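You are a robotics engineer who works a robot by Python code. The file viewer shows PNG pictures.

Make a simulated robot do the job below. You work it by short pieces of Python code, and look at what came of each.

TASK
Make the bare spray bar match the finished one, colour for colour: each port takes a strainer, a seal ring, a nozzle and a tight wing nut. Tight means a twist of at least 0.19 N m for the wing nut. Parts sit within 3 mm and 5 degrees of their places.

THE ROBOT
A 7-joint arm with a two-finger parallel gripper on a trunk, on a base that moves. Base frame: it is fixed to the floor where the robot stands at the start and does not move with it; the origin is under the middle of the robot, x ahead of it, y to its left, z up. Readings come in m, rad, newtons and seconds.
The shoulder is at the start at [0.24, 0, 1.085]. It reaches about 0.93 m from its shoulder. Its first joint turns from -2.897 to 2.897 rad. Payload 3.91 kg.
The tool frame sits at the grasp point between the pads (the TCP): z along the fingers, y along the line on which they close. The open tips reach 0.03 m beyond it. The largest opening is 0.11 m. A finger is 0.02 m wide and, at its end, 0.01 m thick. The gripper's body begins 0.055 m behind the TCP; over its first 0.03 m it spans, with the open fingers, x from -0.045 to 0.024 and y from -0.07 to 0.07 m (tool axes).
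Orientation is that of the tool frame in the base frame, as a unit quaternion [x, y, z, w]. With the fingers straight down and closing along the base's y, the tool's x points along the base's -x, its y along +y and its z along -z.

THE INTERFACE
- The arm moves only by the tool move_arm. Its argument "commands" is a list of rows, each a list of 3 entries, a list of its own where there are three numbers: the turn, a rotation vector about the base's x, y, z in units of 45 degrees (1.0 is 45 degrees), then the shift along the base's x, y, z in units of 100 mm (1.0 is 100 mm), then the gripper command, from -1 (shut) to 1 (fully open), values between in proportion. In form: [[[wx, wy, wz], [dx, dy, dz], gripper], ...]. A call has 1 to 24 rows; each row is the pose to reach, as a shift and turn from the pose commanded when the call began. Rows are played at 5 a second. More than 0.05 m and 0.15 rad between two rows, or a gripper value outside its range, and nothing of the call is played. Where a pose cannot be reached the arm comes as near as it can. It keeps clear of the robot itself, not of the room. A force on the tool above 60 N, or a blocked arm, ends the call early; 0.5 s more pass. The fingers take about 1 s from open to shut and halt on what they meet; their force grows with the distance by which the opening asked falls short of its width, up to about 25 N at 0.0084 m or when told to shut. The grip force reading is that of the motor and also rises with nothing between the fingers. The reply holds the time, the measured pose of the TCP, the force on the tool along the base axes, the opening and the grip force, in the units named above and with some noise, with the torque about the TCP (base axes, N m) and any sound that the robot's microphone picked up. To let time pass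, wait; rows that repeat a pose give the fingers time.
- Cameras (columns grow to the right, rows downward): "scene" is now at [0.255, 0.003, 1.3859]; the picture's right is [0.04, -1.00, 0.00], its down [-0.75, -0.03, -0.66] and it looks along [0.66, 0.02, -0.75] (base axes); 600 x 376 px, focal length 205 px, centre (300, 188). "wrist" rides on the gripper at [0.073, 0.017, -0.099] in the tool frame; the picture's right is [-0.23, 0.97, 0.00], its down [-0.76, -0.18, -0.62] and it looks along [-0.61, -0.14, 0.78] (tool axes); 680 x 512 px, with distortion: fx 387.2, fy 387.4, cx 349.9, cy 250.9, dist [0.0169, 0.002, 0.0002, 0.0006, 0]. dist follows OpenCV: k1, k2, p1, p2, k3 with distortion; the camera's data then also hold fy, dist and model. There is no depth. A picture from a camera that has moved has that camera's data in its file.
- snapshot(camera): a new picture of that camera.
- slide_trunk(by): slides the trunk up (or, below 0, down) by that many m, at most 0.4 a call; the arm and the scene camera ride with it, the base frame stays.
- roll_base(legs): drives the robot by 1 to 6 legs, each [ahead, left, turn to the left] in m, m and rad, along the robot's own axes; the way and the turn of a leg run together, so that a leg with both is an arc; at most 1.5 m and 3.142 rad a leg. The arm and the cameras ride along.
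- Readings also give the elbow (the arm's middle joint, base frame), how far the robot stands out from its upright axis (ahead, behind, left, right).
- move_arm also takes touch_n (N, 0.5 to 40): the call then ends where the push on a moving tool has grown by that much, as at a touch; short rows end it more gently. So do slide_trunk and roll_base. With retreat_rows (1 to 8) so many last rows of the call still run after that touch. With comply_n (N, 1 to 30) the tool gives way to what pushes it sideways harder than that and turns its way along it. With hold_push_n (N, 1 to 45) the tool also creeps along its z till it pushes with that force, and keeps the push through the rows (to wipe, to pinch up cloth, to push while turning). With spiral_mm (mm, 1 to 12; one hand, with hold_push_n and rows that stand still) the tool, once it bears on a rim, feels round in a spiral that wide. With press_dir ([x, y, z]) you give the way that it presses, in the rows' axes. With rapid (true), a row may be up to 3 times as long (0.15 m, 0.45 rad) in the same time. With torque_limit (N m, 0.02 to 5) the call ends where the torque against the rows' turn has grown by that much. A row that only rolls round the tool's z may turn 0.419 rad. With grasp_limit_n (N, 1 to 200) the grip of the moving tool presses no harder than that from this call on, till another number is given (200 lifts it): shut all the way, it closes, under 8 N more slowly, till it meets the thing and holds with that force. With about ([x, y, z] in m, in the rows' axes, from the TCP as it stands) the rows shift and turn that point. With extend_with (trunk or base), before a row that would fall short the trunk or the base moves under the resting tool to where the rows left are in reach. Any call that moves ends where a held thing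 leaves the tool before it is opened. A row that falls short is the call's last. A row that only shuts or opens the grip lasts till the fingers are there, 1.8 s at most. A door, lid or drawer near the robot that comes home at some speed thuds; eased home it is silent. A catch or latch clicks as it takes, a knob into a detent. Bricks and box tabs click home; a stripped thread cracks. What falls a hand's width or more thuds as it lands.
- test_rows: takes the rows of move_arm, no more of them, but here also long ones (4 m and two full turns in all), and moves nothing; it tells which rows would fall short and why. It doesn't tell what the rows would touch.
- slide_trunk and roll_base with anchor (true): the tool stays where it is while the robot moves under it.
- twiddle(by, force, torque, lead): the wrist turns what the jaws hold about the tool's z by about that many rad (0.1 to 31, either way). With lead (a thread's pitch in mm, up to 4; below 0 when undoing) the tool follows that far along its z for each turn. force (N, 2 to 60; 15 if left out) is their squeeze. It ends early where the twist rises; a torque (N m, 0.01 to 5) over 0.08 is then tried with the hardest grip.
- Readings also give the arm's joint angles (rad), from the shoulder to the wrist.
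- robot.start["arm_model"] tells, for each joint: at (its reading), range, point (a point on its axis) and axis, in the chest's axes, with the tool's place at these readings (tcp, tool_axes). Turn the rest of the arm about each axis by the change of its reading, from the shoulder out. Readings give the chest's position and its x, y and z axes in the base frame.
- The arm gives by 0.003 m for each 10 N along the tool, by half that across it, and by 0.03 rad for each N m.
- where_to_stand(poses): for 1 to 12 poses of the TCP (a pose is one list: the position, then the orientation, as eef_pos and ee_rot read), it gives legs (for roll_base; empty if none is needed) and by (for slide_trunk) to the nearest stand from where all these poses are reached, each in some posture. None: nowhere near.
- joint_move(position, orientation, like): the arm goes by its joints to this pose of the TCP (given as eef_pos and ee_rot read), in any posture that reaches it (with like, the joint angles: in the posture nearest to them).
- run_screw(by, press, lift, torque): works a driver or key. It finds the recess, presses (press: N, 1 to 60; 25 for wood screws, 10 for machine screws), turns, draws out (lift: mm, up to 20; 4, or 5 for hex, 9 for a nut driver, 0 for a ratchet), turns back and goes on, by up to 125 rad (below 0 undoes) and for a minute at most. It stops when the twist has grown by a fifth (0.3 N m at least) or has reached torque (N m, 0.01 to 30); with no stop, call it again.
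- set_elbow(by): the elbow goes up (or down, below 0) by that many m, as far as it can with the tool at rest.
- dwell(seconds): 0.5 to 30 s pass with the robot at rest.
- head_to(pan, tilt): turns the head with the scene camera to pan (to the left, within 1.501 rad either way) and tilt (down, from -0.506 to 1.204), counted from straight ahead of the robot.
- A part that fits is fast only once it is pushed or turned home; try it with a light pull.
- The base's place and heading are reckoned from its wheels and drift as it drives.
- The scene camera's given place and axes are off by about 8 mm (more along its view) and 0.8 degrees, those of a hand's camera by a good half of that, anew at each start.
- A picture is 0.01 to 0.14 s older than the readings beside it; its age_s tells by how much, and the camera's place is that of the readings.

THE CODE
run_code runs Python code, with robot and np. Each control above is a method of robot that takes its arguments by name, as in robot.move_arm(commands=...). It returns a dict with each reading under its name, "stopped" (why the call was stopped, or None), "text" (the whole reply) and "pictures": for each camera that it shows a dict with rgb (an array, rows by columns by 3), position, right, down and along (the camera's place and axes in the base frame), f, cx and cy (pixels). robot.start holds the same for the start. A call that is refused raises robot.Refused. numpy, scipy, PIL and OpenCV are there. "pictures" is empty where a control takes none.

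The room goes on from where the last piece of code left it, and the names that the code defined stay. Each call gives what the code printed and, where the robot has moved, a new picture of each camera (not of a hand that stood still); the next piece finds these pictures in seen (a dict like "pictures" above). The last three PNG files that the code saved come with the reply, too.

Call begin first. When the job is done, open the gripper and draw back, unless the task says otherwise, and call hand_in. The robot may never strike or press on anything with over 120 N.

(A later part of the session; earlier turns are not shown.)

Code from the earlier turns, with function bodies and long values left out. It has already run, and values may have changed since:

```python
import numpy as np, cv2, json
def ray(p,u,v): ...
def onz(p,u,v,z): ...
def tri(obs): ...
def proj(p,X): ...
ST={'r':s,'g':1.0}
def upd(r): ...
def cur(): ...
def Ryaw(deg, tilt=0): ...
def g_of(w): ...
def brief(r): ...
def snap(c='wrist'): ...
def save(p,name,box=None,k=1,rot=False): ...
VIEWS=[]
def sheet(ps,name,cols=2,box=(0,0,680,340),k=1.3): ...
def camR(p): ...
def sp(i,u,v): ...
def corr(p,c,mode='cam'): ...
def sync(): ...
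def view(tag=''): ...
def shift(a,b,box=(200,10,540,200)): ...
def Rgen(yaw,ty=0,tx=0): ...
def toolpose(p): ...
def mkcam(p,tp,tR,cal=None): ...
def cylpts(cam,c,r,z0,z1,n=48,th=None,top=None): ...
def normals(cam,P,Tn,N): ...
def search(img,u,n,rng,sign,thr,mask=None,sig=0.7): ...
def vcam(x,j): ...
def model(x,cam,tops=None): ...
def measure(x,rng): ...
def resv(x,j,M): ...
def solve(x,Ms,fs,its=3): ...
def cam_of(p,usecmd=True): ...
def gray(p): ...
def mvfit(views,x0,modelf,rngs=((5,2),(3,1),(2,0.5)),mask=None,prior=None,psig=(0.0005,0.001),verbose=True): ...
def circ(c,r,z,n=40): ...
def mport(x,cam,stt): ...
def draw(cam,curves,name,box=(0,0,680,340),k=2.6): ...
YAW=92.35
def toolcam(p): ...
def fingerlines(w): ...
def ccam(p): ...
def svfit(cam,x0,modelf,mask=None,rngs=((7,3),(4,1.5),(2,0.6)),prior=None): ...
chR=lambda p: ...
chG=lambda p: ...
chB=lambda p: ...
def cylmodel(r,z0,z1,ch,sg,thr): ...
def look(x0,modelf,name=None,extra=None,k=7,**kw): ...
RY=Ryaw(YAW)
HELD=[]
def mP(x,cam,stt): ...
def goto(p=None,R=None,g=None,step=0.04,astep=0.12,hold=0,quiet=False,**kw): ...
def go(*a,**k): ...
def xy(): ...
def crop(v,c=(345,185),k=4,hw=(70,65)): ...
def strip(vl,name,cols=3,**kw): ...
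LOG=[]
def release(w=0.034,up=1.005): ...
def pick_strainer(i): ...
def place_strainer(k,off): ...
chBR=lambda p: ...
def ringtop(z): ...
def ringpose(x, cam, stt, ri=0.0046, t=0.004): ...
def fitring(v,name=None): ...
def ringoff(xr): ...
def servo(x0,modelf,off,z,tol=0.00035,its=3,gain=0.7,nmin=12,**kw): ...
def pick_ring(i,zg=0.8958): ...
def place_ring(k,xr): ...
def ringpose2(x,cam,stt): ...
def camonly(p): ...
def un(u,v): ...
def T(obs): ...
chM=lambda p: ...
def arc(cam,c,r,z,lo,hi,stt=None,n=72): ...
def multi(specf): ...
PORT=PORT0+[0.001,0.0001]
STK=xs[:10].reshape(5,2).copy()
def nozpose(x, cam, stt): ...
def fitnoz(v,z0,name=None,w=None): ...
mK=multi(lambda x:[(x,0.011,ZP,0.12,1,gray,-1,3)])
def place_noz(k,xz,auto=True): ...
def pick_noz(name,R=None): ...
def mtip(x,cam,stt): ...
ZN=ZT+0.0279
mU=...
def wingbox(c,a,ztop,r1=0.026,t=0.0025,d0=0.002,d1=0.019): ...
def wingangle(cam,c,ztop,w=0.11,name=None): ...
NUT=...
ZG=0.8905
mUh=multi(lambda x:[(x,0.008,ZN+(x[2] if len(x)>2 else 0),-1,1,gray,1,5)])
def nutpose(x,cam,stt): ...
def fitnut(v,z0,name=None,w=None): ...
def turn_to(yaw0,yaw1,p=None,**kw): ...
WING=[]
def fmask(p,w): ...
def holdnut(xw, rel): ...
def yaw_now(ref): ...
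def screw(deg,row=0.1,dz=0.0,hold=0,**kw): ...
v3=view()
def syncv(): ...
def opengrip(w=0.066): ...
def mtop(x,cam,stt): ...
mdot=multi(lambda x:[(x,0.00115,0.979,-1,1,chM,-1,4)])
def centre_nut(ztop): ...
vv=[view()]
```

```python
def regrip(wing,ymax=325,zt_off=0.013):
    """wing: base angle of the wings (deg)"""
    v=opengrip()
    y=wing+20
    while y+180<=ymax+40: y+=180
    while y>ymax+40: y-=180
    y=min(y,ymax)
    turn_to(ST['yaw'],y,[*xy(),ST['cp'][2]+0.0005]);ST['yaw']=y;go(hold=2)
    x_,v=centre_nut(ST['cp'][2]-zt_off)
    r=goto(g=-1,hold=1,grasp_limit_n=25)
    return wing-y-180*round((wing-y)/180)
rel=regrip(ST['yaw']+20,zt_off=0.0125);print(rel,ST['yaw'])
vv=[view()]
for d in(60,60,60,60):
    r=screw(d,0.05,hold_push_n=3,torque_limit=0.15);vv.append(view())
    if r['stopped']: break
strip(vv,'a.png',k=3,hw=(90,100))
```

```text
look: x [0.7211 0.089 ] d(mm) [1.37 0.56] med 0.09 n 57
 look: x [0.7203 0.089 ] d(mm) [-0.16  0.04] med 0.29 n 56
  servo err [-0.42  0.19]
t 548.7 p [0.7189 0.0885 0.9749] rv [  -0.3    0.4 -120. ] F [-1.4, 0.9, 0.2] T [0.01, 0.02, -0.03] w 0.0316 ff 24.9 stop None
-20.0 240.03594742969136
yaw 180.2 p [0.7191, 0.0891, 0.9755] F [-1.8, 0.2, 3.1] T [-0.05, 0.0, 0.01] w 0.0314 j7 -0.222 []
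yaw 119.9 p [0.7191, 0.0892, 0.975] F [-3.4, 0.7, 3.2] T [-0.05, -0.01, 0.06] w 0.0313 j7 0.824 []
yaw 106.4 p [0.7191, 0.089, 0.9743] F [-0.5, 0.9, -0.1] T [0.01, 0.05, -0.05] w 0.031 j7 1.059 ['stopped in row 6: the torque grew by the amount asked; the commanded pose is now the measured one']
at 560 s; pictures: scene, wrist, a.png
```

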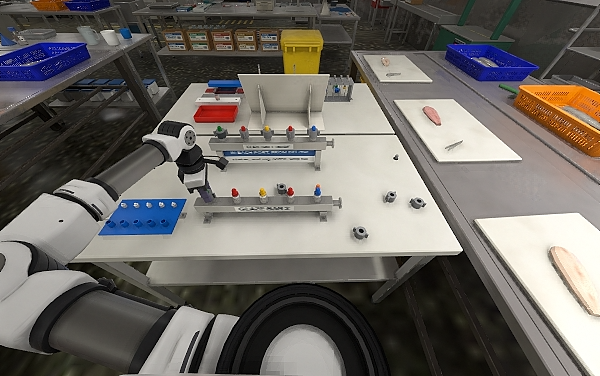

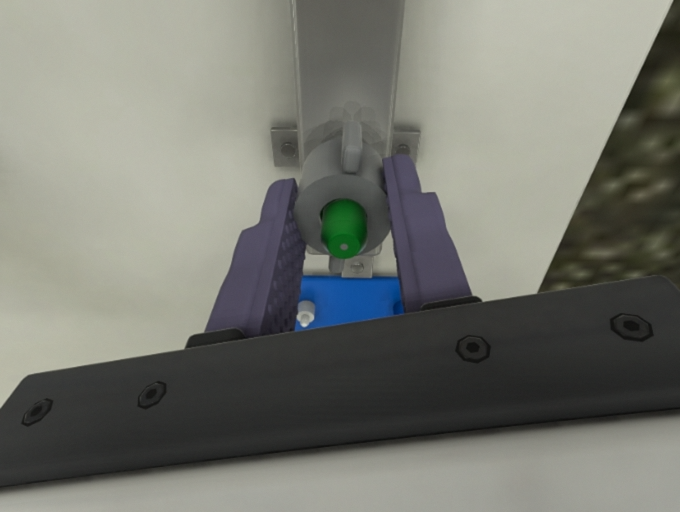

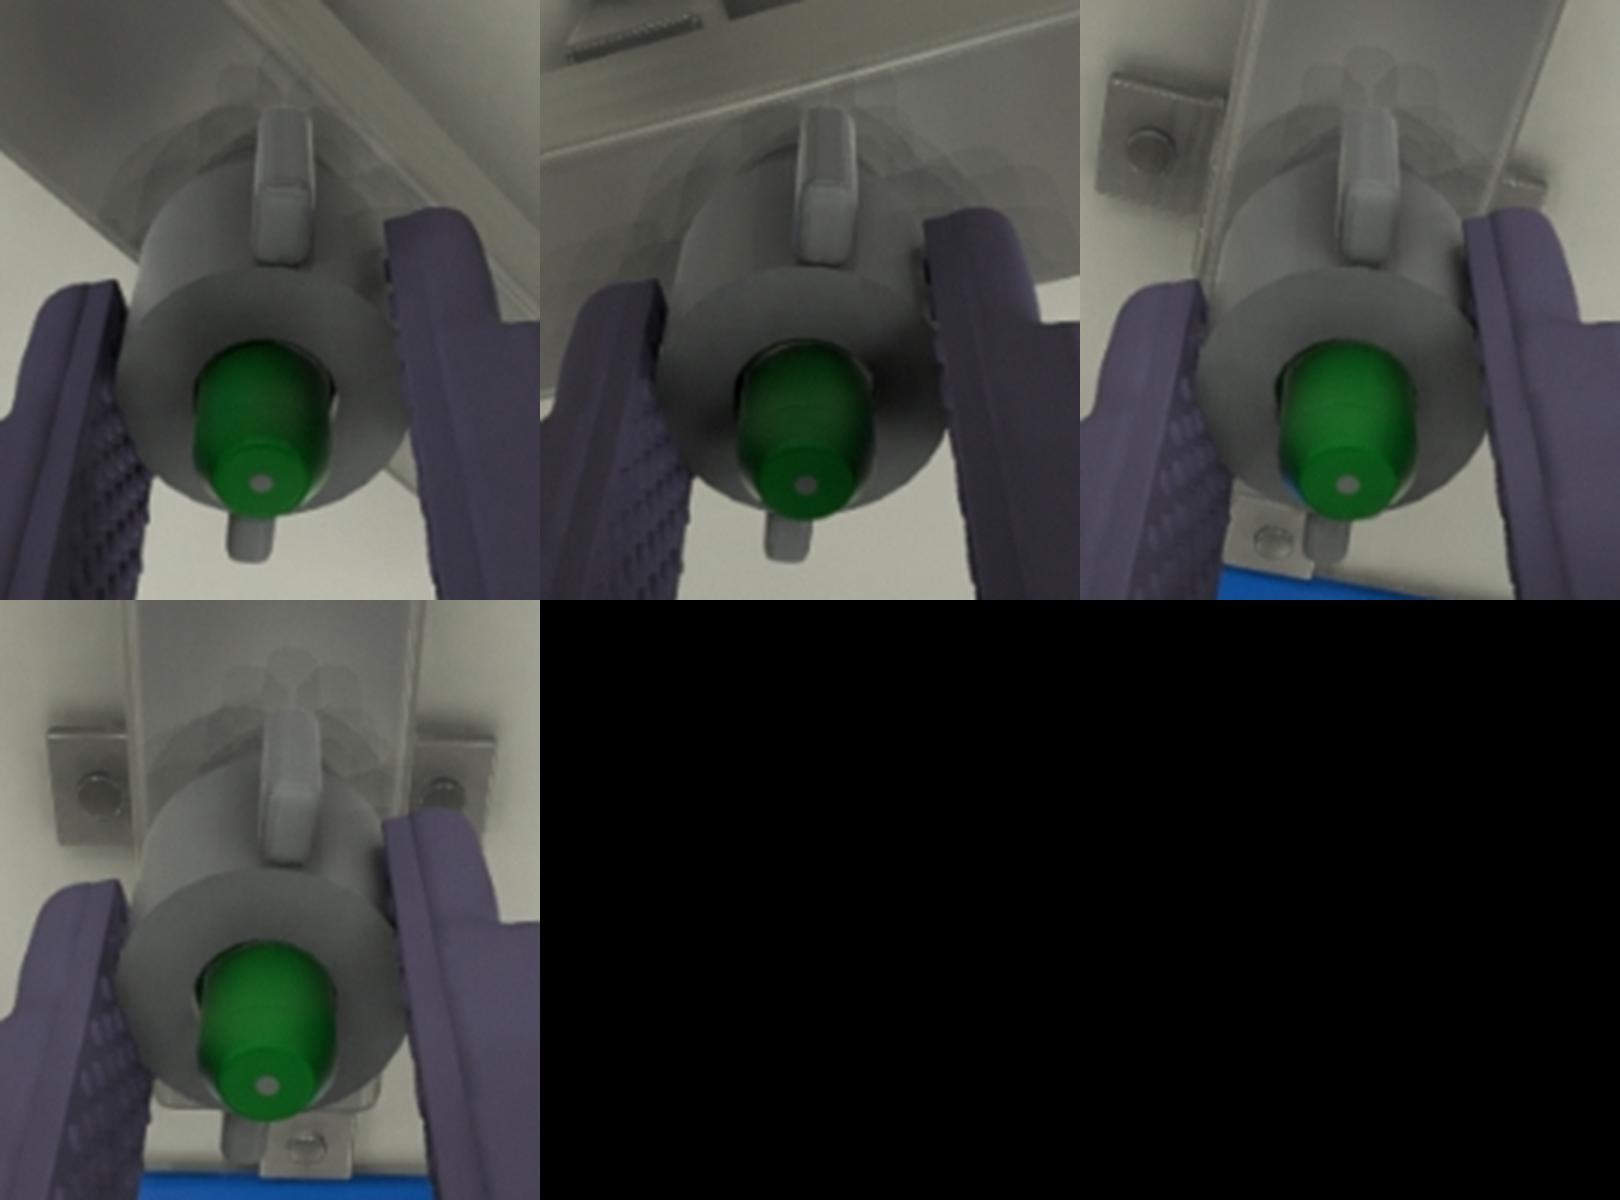

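```python
def tz(n=3):
    a=[]
    for i in range(n):
        r=upd(robot.dwell(seconds=0.5));a.append(r['torque'][2])
    return np.mean(a),a
def nudge(deg):
    r=upd(robot.move_arm(commands=[[[0,0,-deg/45],[0,0,0],ST['g']]]*2))
    if r['stopped'] or 'crack' in r['text']: print(r['text'])
    return r
print(tz(4))
tot=0
for i in range(14):
    r=nudge(0.5);tot+=0.5;m,a=tz(2)
    print(tot,r['torque'][2],a,'yaw %.2f'%yaw_now(ST['yaw']),r['joint angles'][6],r['width'])
    if np.mean(a+[r['torque'][2]])>0.26: break
v=view();strip([vv[-1],v],'a.png',k=4,hw=(90,100))
```

```text
(np.float64(-0.015), [-0.02, -0.02, -0.04, 0.02])
0.5 0.19 [0.18, 0.18] yaw 106.42 1.059 0.031
1.0 0.22 [0.19, 0.19] yaw 106.26 1.063 0.031
1.5 0.24 [0.22, 0.2] yaw 105.53 1.075 0.031
2.0 0.24 [0.25, 0.22] yaw 105.02 1.086 0.031
2.5 0.23 [0.25, 0.24] yaw 104.38 1.098 0.031
3.0 0.21 [0.23, 0.21] yaw 104.29 1.098 0.031
3.5 0.24 [0.2, 0.23] yaw 103.81 1.108 0.0308
4.0 0.29 [0.21, 0.24] yaw 103.07 1.117 0.0308
4.5 0.28 [0.22, 0.29] yaw 102.50 1.129 0.0308
at 576 s; pictures: scene, wrist, a.png
```

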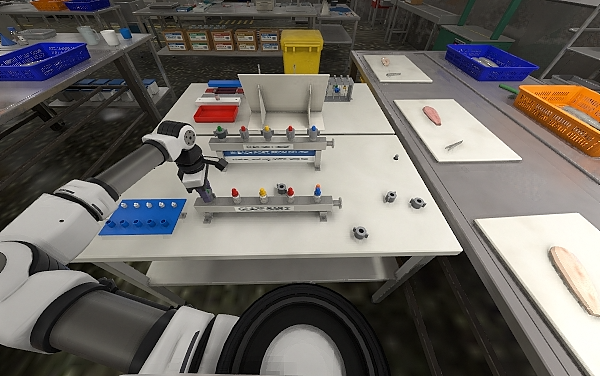

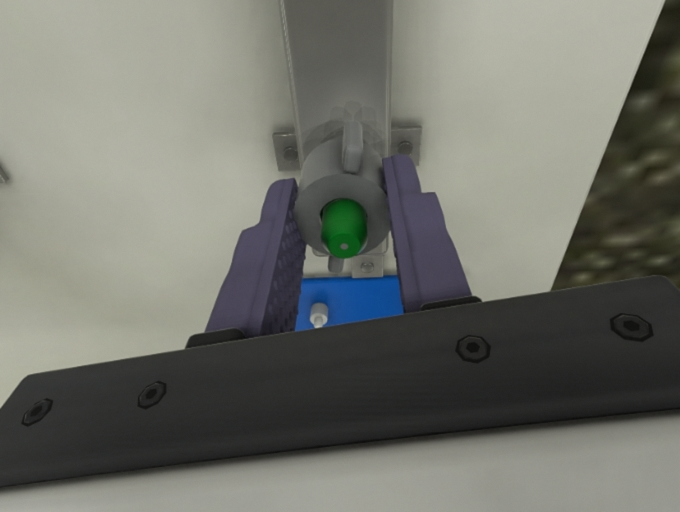

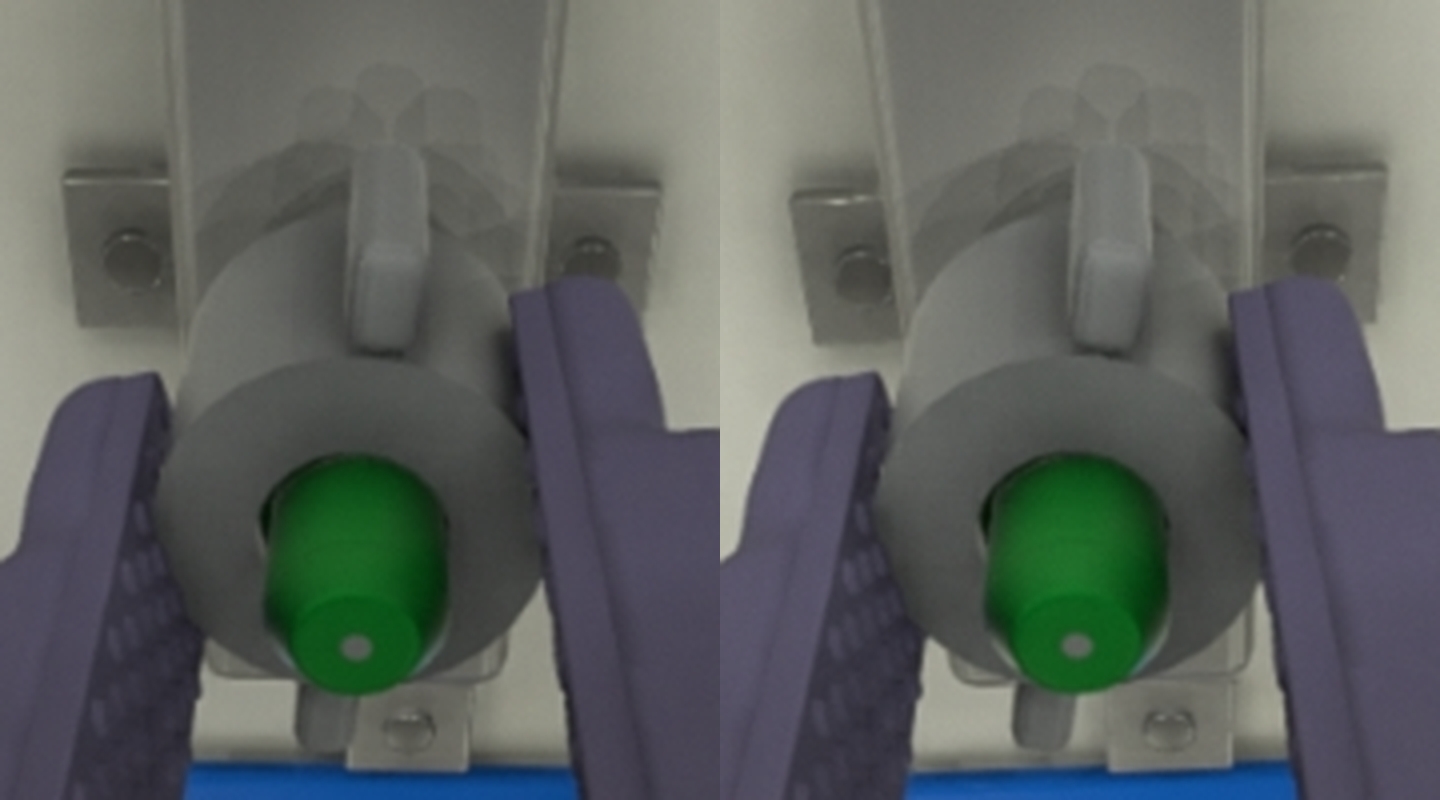

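```python
def tighten(target=0.29,maxdeg=30):
    tot=0;hist=[]
    while tot<maxdeg:
        st=1.5 if (not hist or hist[-1]<target-0.05) else 1.0
        r=nudge(st);tot+=st;m,a=tz(2);m=np.mean(a+[r['torque'][2]]);hist.append(m)
        if m>target-0.01:
            m2,a2=tz(3)
            if (m+m2)/2>target-0.015: hist.append(m2);break
        if len(hist)>5 and m<max(hist)-0.08: print('torque fell');break
    ST['yaw']=yaw_now(ST['yaw'])
    print(' tighten',tot,'deg',np.round(hist,3),'yaw %.1f'%ST['yaw'],'F',ST['r'].get('mean force'));return hist[-1]
TQ={}
TQ[0]=tighten()
va=view()
v=opengrip(0.06);go([*xy(),1.05],step=0.015);vb=view()
strip([va,v,vb],'a.png',k=3,hw=(90,100))
```

```text
tighten 1.5 deg [0.29  0.267] yaw 101.0 F [0.05, 0.0, -0.13]
at 581 s; pictures: scene, wrist, a.png
```

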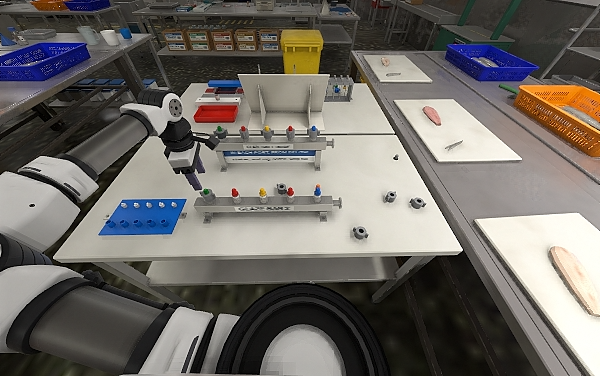

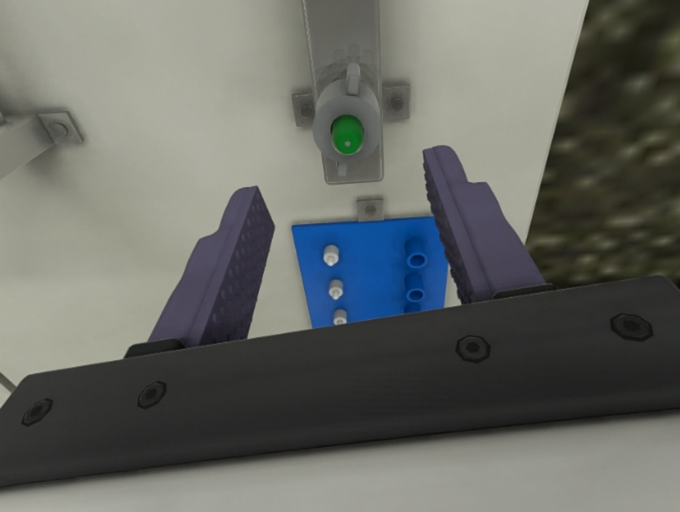

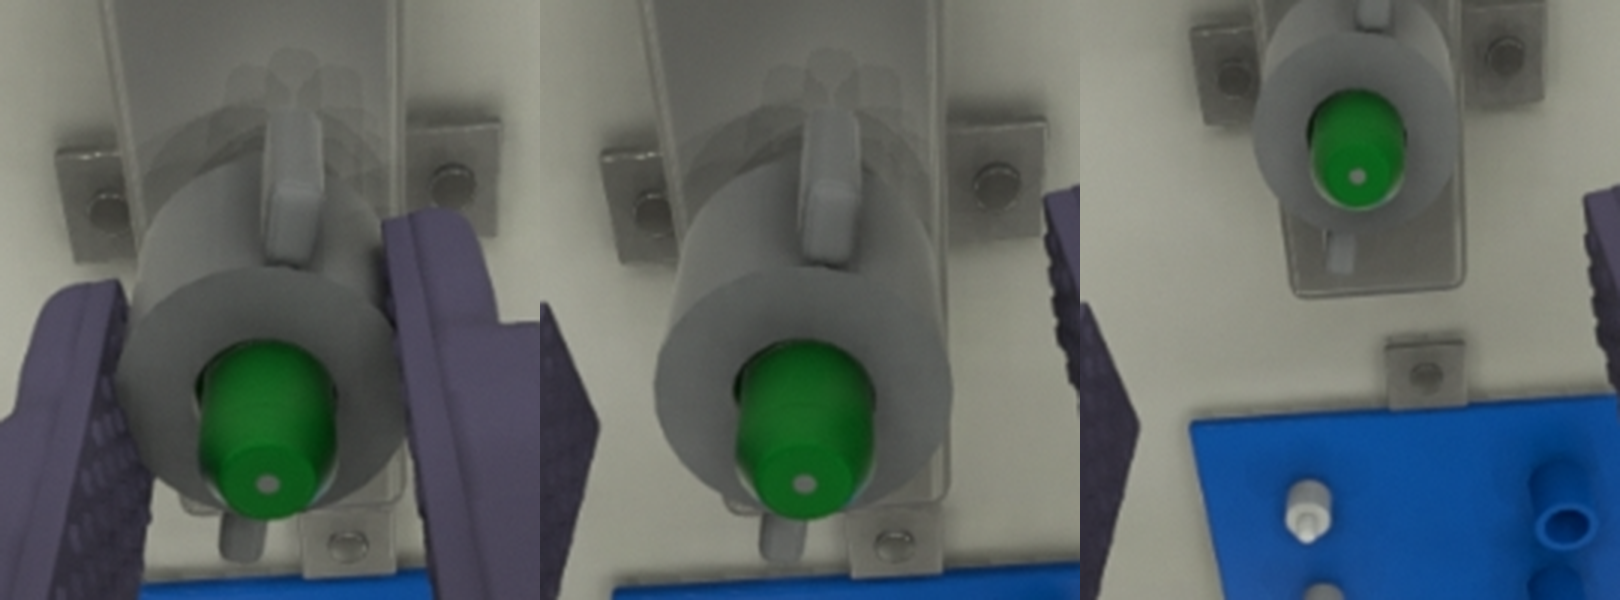

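```python
def pick_nut(name,yawfun=None):
    c0=NUT[name]
    go([*xy(),1.06]);turn_to(ST['yaw'],YAW);ST['yaw']=YAW
    go([*c0,1.06],RY,g=g_of(0.06));go([*c0,0.99],hold=2)
    x_,med,n,v=look(c0,mU,rngs=((12,5),(7,3),(4,1.5),(2,.6)));assert n>50 and np.linalg.norm(x_-c0)<0.008
    a=wingangle(ccam(v),x_,ZN,0.06,'w.png')
    y=yawfun(a) if yawfun else float(np.clip(YAW,a-22,a+22))
    print(' wing',a,'grip yaw',y)
    R=Ryaw(y);turn_to(YAW,y,[*x_,0.99]);ST['yaw']=y
    go([*x_,0.93],g=g_of(0.05),hold=2)
    x_,med,n,v=look(x_,mU);assert n>50;LOG.append(v)
    r=go([*x_,ZG],step=0.008,hold=2,touch_n=4);assert not r['stopped']
    x_,v=servo(x_,mUh,R.apply([0,0.0003,0])[:2],ZG,tol=0.0006,its=2,nmin=30)
    r=goto(g=-1,hold=1,grasp_limit_n=25);assert 0.029<r['width']<0.035
    v1=view();x1=fitnut(v1,ZG-ZN)
    go([*xy(),0.897],step=0.003);go([*xy(),0.93],step=0.01,hold=1)
    v2=view();LOG.append(v2);x2=fitnut(v2,ZG-ZN)
    rel=a-y;rel-=180*round(rel/180)
    xw=0.5*(x1+x2);holdnut(xw,rel);return xw,rel
def set_nut(k,xw,Y0=YAW+180):
    go([*xy(),1.06]);go([*STK[k],1.06]);r=turn_to(ST['yaw'],Y0);ST['yaw']=Y0;print(' j',r['joint angles'])
    off=ST['cR'].apply([xw[0],xw[1],0])[:2]-0.5*(PORT[k]-STK[k])
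    go([*(STK[k]-off),1.04],hold=2)
    xq,med,n,v=look(STK[k],mK,rngs=((4,1.5),(3,1),(2,.6)));assert n>18 and np.linalg.norm(xq-STK[k])<0.003
    go([*(xq-off),1.024],hold=2,step=0.008)
    xq,v=servo(xq,mK,off,1.024,tol=0.0005,its=3,gain=0.7,rngs=((4,1.5),(3,1),(2,.6)));LOG.append(v)
    r=goto([*xy(),1.000],step=0.002,touch_n=2.5);assert not r['stopped']
    r=goto([*xy(),0.977],step=0.0012,touch_n=3);LOG.append(view())
    return r
xw,rel=pick_nut('A')
r=set_nut(1,xw,YAW+210)
strip(LOG[-4:],'a.png',4,k=2,hw=(90,100))
```

```text
look: x [ 0.8281 -0.1413] d(mm) [-0.67 -0.25] med 0.17 n 72
 wing 55.0 grip yaw 77.0
 look: x [ 0.8272 -0.1405] d(mm) [-0.93  0.71] med 0.25 n 83
 look: x [ 0.8284 -0.1407] d(mm) [ 1.2  -0.18] med 0.48 n 72
 look: x [ 0.8273 -0.1409] d(mm) [-0.93 -0.19] med 0.48 n 72
 look: x [ 0.8269 -0.1411] d(mm) [-0.87 -0.15] med 0.49 n 72
  servo err [-0.58 -0.22]
t 591.7 p [ 0.8292 -0.1412  0.8894] rv [ 0.4  0.  76.8] F [-0.7, -0.1, 1.1] T [0.03, 0.04, -0.01] w 0.031 ff 25.2 stop None
 nut in hand [ 0.89  0.48 12.29] [0.5 0. ] med 0.22 n 106
 nut in hand [ 0.17  0.16 13.03] [-0.2  1. ] med 0.17 n 84
 j [-1.421, 1.927, 1.569, 1.838, 1.227, 1.473, -2.538]
 look: x [ 0.7218 -0.001 ] d(mm) [-0.11  1.27] med 0.06 n 31
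 look: x [ 0.7215 -0.0011] d(mm) [-0.36  0.36] med 0.06 n 19
  servo err [-0.34 -0.11]
t 607.8 p [ 0.7231 -0.002   0.999 ] rv [  0.   -0.5 -57.9] F [0.9, 1.3, -0.5] T [0.02, -0.01, -0.01] w 0.031 ff 24.7 stop None
t 611.8 p [ 0.7231 -0.0025  0.9819] rv [  0.1  -0.5 -57.9] F [0.1, 0.0, 0.1] T [-0.01, -0.01, -0.02] w 0.031 ff 24.7 stop touch
at 612 s; pictures: scene, wrist, w.png, a.png
```

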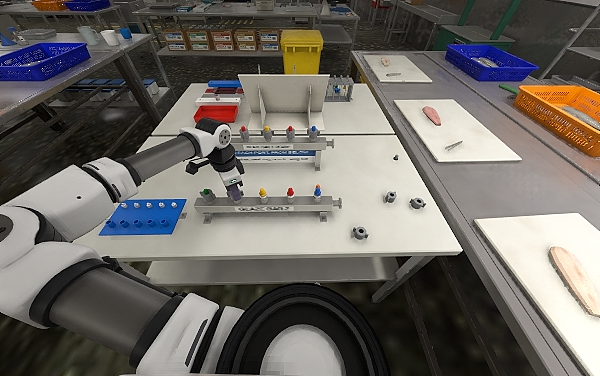

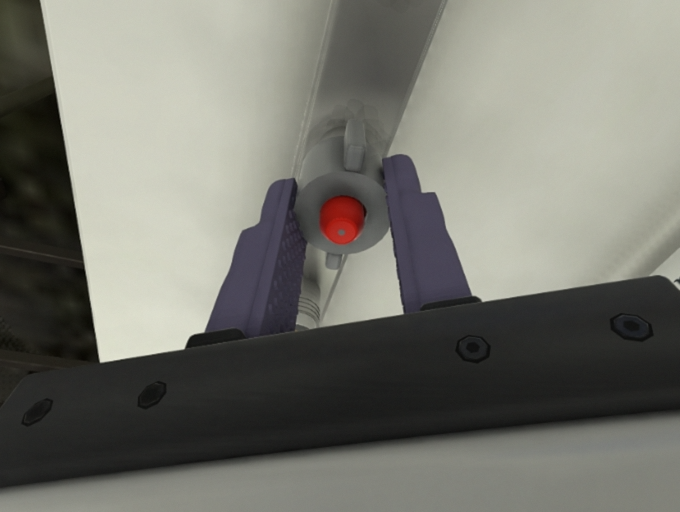

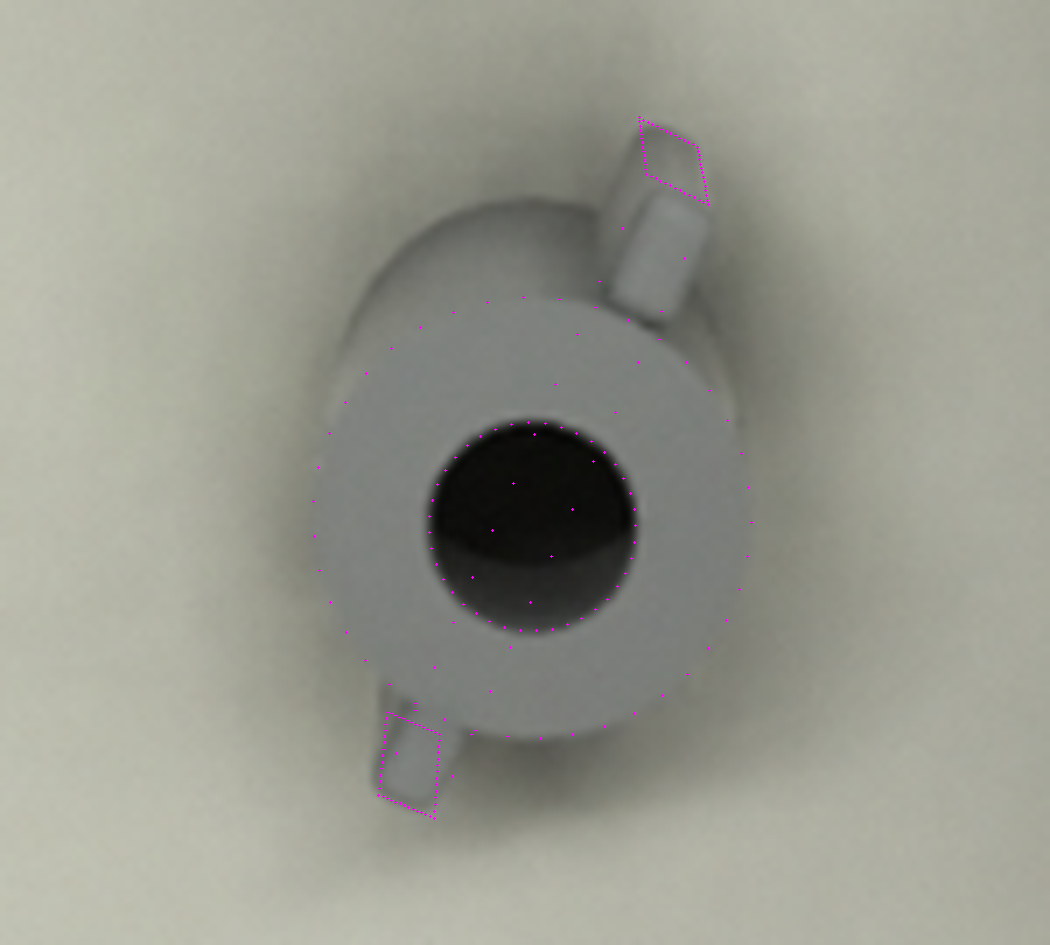

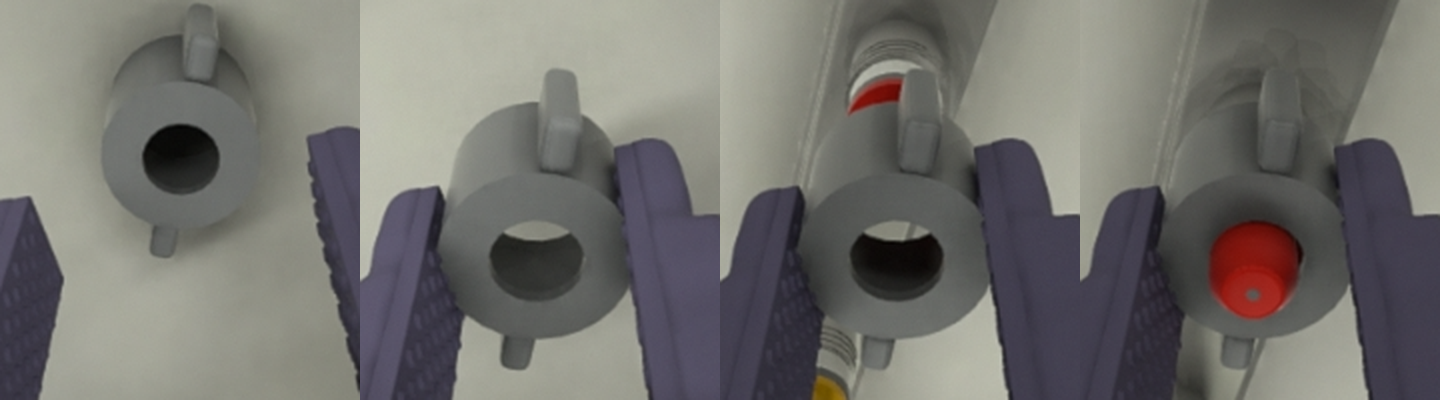

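```python
def ymax_now(): return ST['yaw']+np.degrees(ST['r']['joint angles'][6]+2.65)
def run_nut(rel,maxtot=950):
    tot=0;vv=[]
    while tot<maxtot:
        room=np.degrees(2.88-ST['r']['joint angles'][6])
        if room<15:
            rel=regrip(ST['yaw']+rel,ymax=ymax_now(),zt_off=0.0127);continue
        row=0.1 if tot<450 else 0.05
        d=min(room,120 if tot<450 else 65);y0=ST['yaw']
        r=screw(d,row,hold_push_n=3.5,torque_limit=0.15);tot+=y0-ST['yaw'];vv.append(view())
        if r['stopped']: break
    print(' total turn',tot,'z',toolpose(vv[-1])[0][2]);return tot,rel,vv
tot,rel,vv=run_nut(rel)
if ST['r']['stopped'] and tot>500: TQ[1]=tighten()
vv.append(view());strip(vv,'a.png',5,k=2,hw=(90,100))
```

```text
yaw 182.6 p [0.7239, -0.0018, 0.9819] F [-2.6, -0.8, 2.4] T [-0.04, 0.01, 0.02] w 0.031 j7 -0.497 []
yaw 62.4 p [0.7238, -0.0009, 0.9805] F [-0.7, 0.5, 1.6] T [0.01, 0.04, -0.02] w 0.031 j7 1.581 []
yaw -12.3 p [0.723, -0.0014, 0.98] F [1.7, 0.2, 2.3] T [0.03, -0.05, 0.03] w 0.031 j7 2.88 []
 look: x [ 0.723 -0.003] d(mm) [-0.79 -0.58] med 0.14 n 59
 look: x [ 0.7235 -0.0032] d(mm) [ 0.18 -0.54] med 0.15 n 59
  servo err [ 0.25 -0.25]
t 633.1 p [ 0.7224 -0.0012  0.9797] rv [ -0.   -0.3 165.9] F [-0.8, -1.0, 0.2] T [-0.07, 0.01, 0.0] w 0.0311 ff 25.2 stop None
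yaw 45.8 p [0.7225, -0.0013, 0.9786] F [1.1, 0.2, 2.5] T [0.01, -0.02, 0.04] w 0.0311 j7 1.878 []
yaw -11.7 p [0.7227, -0.0016, 0.9781] F [1.9, -1.6, 2.3] T [0.0, 0.06, 0.03] w 0.0311 j7 2.878 []
 look: x [ 0.7221 -0.0014] d(mm) [-0.84  0.02] med 0.45 n 60
 look: x [ 0.7226 -0.001 ] d(mm) [0.22 0.11] med 0.43 n 58
  servo err [0.28 0.41]
t 649.5 p [ 0.7224 -0.0025  0.9766] rv [  0.3  -0.2 168.6] F [0.2, 0.6, 0.8] T [0.04, -0.02, 0.03] w 0.0309 ff 24.7 stop None
yaw 103.6 p [0.7231, 0.0003, 0.9759] F [-0.3, 3.1, 2.3] T [-0.02, 0.05, 0.06] w 0.0309 j7 0.866 []
yaw 38.8 p [0.7238, -0.0014, 0.9745] F [2.0, 3.3, 1.7] T [0.02, -0.11, 0.07] w 0.0309 j7 1.998 []
yaw -12.0 p [0.7238, -0.0008, 0.9746] F [7.1, 0.7, 2.6] T [-0.02, 0.14, 0.03] w 0.0309 j7 2.885 []
 look: x [ 0.7231 -0.001 ] d(mm) [-0.78  0.36] med 1.12 n 27
 look: x [ 0.7226 -0.0005] d(mm) [-0.79  0.39] med 1.12 n 27
 look: x [ 0.723 -0.001] d(mm) [ 0.17 -0.62] med 1.16 n 27
  servo err [ 0.23 -0.32]
t 673.8 p [ 0.721  -0.0013  0.9744] rv [ -0.2   0.3 167.8] F [0.0, -3.1, 0.2] T [-0.01, -0.01, 0.0] w 0.0306 ff 24.4 stop None
yaw 139.1 p [0.7204, -0.0007, 0.9734] F [0.5, 0.9, -0.1] T [-0.07, -0.02, -0.11] w 0.0306 j7 0.262 ['stopped in row 11: the torque grew by the amount asked; the commanded pose is now the measured one']
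 total turn 701.2066743047048 z 0.972965202684033
 tighten 11.0 deg [0.17  0.203 0.213 0.233 0.263 0.28  0.233 0.333 0.283] yaw 129.1 F [0.0, -0.22, 0.44]
at 692 s; pictures: scene, wrist, a.png
```

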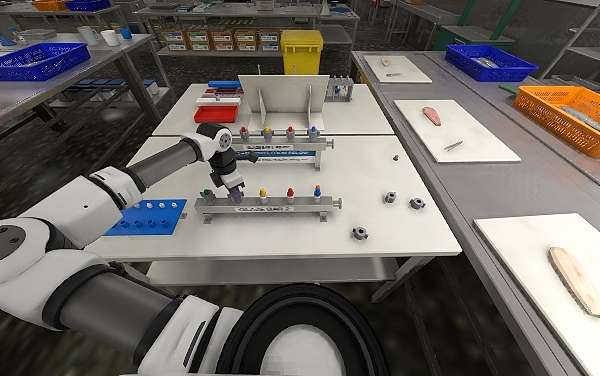

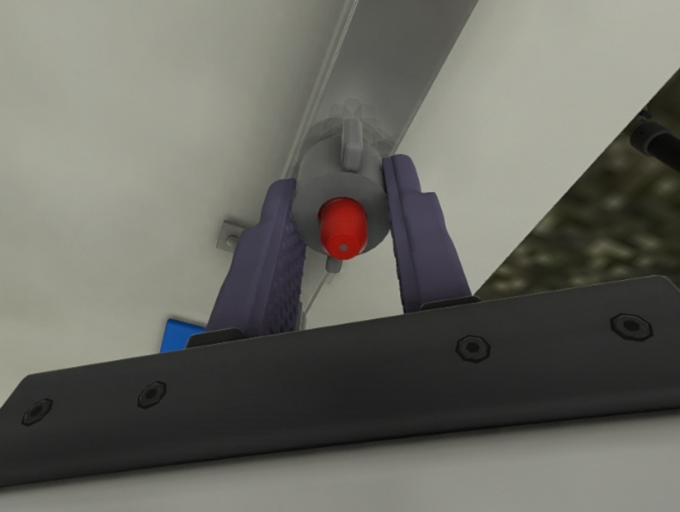

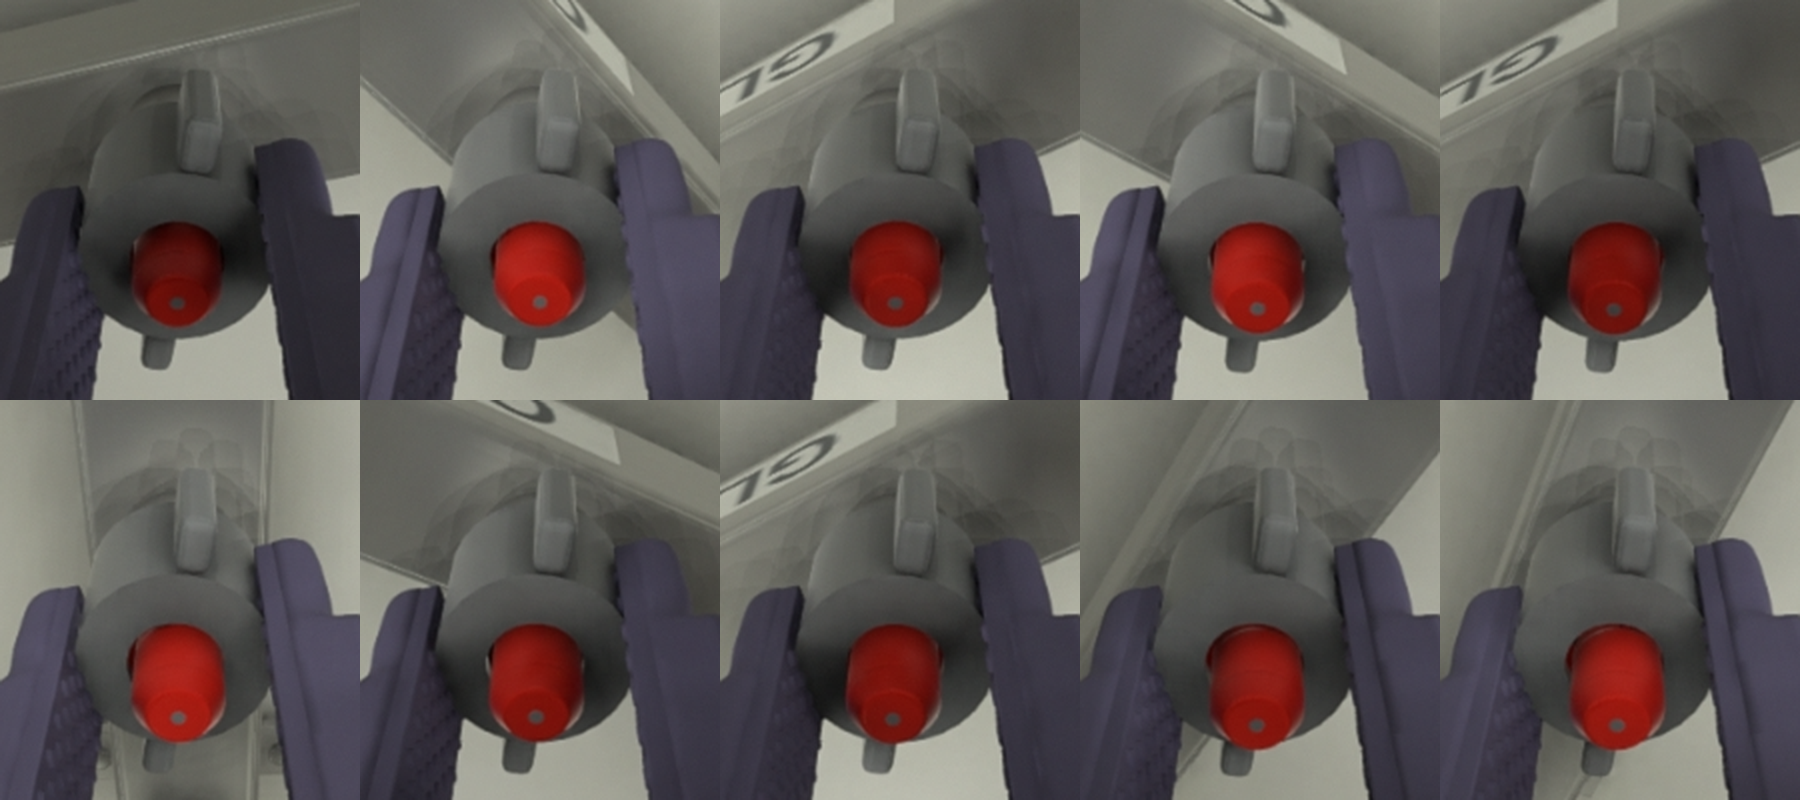

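```python
v=opengrip(0.06);go([*xy(),1.06],step=0.015)
vD=[p for p in VIEWS if 'cp' in p and np.linalg.norm(p['cp']-[0.6325,-0.6985,0.92])<0.003][-1]
NUT['D']=onz(cam_of(vD),93,297,ZN)[:2];print(NUT['D'])
def regrip(wing,ymax=325,zt_off=0.013):
    v=opengrip()
    y=wing+20
    while y+180<=ymax+40: y+=180
    while y>ymax+40: y-=180
    y=min(y,ymax)
    turn_to(ST['yaw'],y,[*xy(),ST['cp'][2]+0.0012]);ST['yaw']=y;go(hold=2)
    x_,v=centre_nut(ST['cp'][2]-zt_off)
    r=goto(g=-1,hold=1,grasp_limit_n=25)
    return wing-y-180*round((wing-y)/180)
xw,rel=pick_nut('B')
r=set_nut(2,xw,YAW+195)
strip(LOG[-4:],'a.png',4,k=2,hw=(90,100))
```

```text
[ 0.7699 -0.6545]
 look: x [ 0.6389 -0.416 ] d(mm) [-1.07  0.99] med 0.11 n 73
 wing 58.00000000000001 grip yaw 80.0
 look: x [ 0.6388 -0.4161] d(mm) [-0.14 -0.04] med 0.36 n 84
 look: x [ 0.6387 -0.4173] d(mm) [-0.11 -1.22] med 0.45 n 72
 look: x [ 0.6388 -0.4171] d(mm) [-0.12 -0.16] med 0.43 n 72
  servo err [ 0.18 -0.21]
t 705.1 p [ 0.6398 -0.4169  0.8903] rv [ 0.1  0.2 80.2] F [-0.2, -0.7, 0.2] T [0.01, 0.03, -0.01] w 0.0308 ff 25.0 stop None
 nut in hand [ 0.65  0.49 13.22] [ 0.4 -0.7] med 0.26 n 109
 nut in hand [ 0.22  0.26 13.7 ] [-0.1 -0.2] med 0.25 n 85
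 j [-1.297, 1.92, 1.536, 1.944, 1.236, 1.477, -2.519]
 look: x [ 0.7255 -0.0907] d(mm) [0.11 1.18] med 0.06 n 31
 look: x [ 0.7253 -0.091 ] d(mm) [0.   0.27] med 0.06 n 16
  servo err [-0.16 -0.36]
t 721.7 p [ 0.7263 -0.0911  0.9999] rv [  0.1   0.1 -72.8] F [-0.3, 0.0, 0.4] T [0.0, -0.04, 0.02] w 0.0308 ff 25.2 stop None
t 725.3 p [ 0.7275 -0.0897  0.9837] rv [  0.1   0.  -72.8] F [-0.3, -0.9, 1.1] T [-0.08, -0.03, 0.01] w 0.0308 ff 25.6 stop touch
at 725 s; pictures: scene, wrist, w.png, a.png
```

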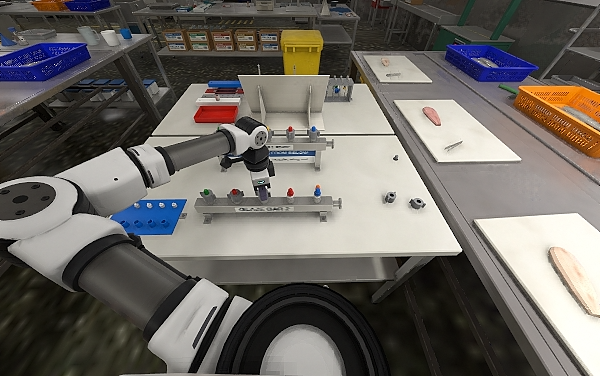

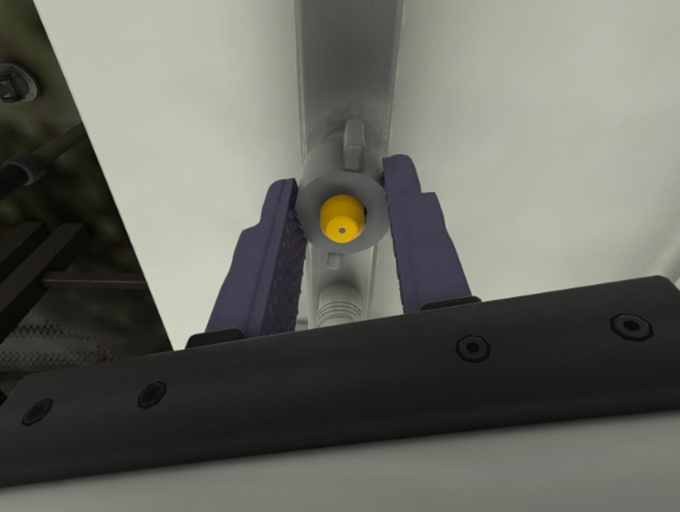

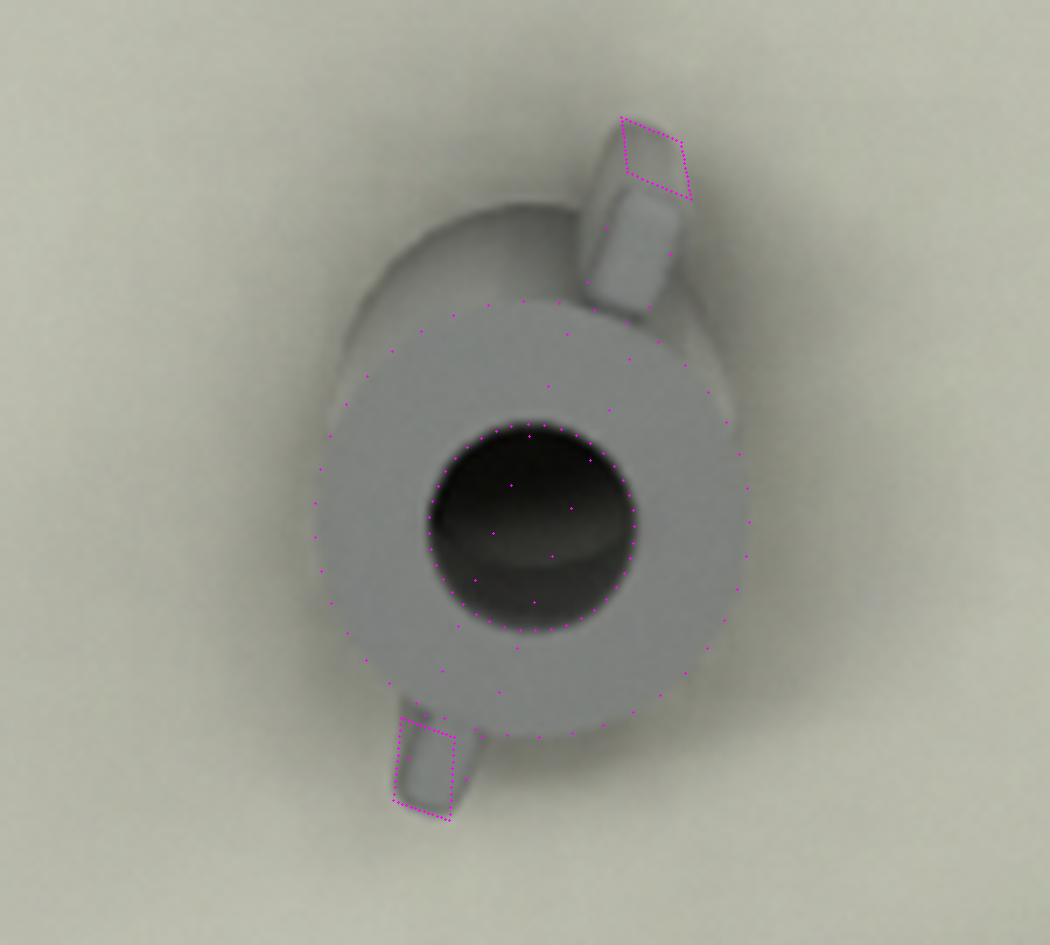

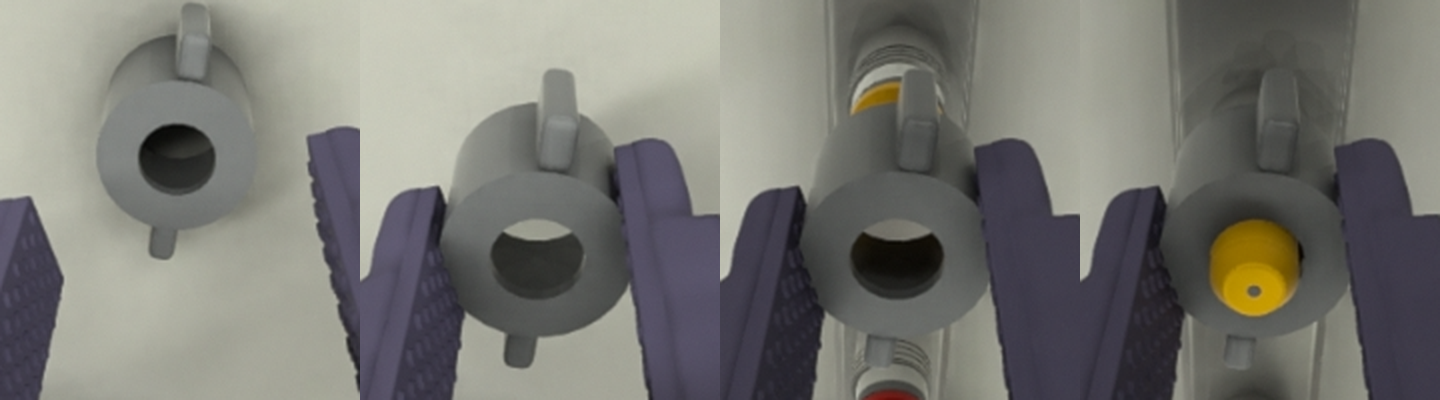

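```python
tot,rel,vv=run_nut(rel)
if ST['r']['stopped'] and tot>500: TQ[2]=tighten()
vv.append(view());strip(vv,'a.png',5,k=2,hw=(90,100))
```

```text
yaw 167.5 p [0.7271, -0.091, 0.9828] F [0.9, -3.2, 1.8] T [0.01, 0.0, 0.02] w 0.0308 j7 -0.476 []
yaw 47.3 p [0.7263, -0.0915, 0.981] F [-0.3, -3.2, 2.1] T [-0.01, 0.0, 0.06] w 0.0308 j7 1.614 []
yaw -25.1 p [0.7267, -0.0907, 0.9811] F [0.5, -3.2, 3.1] T [0.0, -0.02, 0.09] w 0.0308 j7 2.875 []
 look: x [ 0.7272 -0.0927] d(mm) [ 0.62 -1.52] med 0.14 n 57
 look: x [ 0.7277 -0.0925] d(mm) [ 0.62 -0.48] med 0.21 n 57
 look: x [ 0.7273 -0.0927] d(mm) [-0.35 -0.51] med 0.24 n 56
  servo err [-0.21 -0.24]
t 747.5 p [ 0.727  -0.0916  0.98  ] rv [ -0.    0.2 152.8] F [0.9, -0.4, -0.3] T [-0.04, 0.03, 0.02] w 0.0313 ff 25.5 stop None
yaw 33.1 p [0.7261, -0.092, 0.9797] F [-5.7, -0.6, 2.5] T [-0.01, -0.01, 0.03] w 0.031 j7 1.861 []
yaw -25.5 p [0.7254, -0.0912, 0.9787] F [-5.2, 1.6, 4.6] T [-0.03, -0.02, 0.05] w 0.031 j7 2.883 []
 look: x [ 0.7254 -0.0916] d(mm) [-0.24 -0.39] med 0.32 n 53
  servo err [-0.11 -0.12]
t 763.7 p [ 0.7258 -0.0927  0.9802] rv [  0.6  -0.5 154.2] F [-0.1, -1.3, -0.5] T [0.0, 0.0, 0.0] w 0.0312 ff 25.3 stop None
yaw 89.5 p [0.7279, -0.0925, 0.9782] F [-0.4, -3.6, 3.2] T [0.04, 0.34, 0.05] w 0.0312 j7 0.874 []
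yaw 24.5 p [0.7259, -0.0924, 0.9781] F [-3.2, -0.4, 4.3] T [0.01, 0.16, 0.05] w 0.0312 j7 2.009 []
yaw -25.2 p [0.7246, -0.092, 0.9777] F [-6.9, 1.8, 2.8] T [0.01, -0.02, 0.02] w 0.0312 j7 2.878 []
 look: x [ 0.7262 -0.092 ] d(mm) [-0.46 -0.73] med 0.19 n 50
  servo err [-0.33 -0.46]
t 786.7 p [ 0.7274 -0.0916  0.9773] rv [  0.2  -0.  154.7] F [-0.2, -1.7, -0.1] T [-0.04, 0.02, 0.0] w 0.0308 ff 25.1 stop None
yaw 125.6 p [0.7271, -0.092, 0.9771] F [-0.1, -0.8, 0.2] T [-0.03, -0.01, -0.16] w 0.0308 j7 0.258 ['stopped in row 11: the torque grew by the amount asked; the commanded pose is now the measured one']
 total turn 699.7618336759958 z 0.9763305415363671
 tighten 10.5 deg [0.193 0.193 0.217 0.227 0.247 0.293 0.273 0.293 0.3  ] yaw 116.0 F [-3.02, -0.65, 0.1]
at 805 s; pictures: scene, wrist, a.png
```

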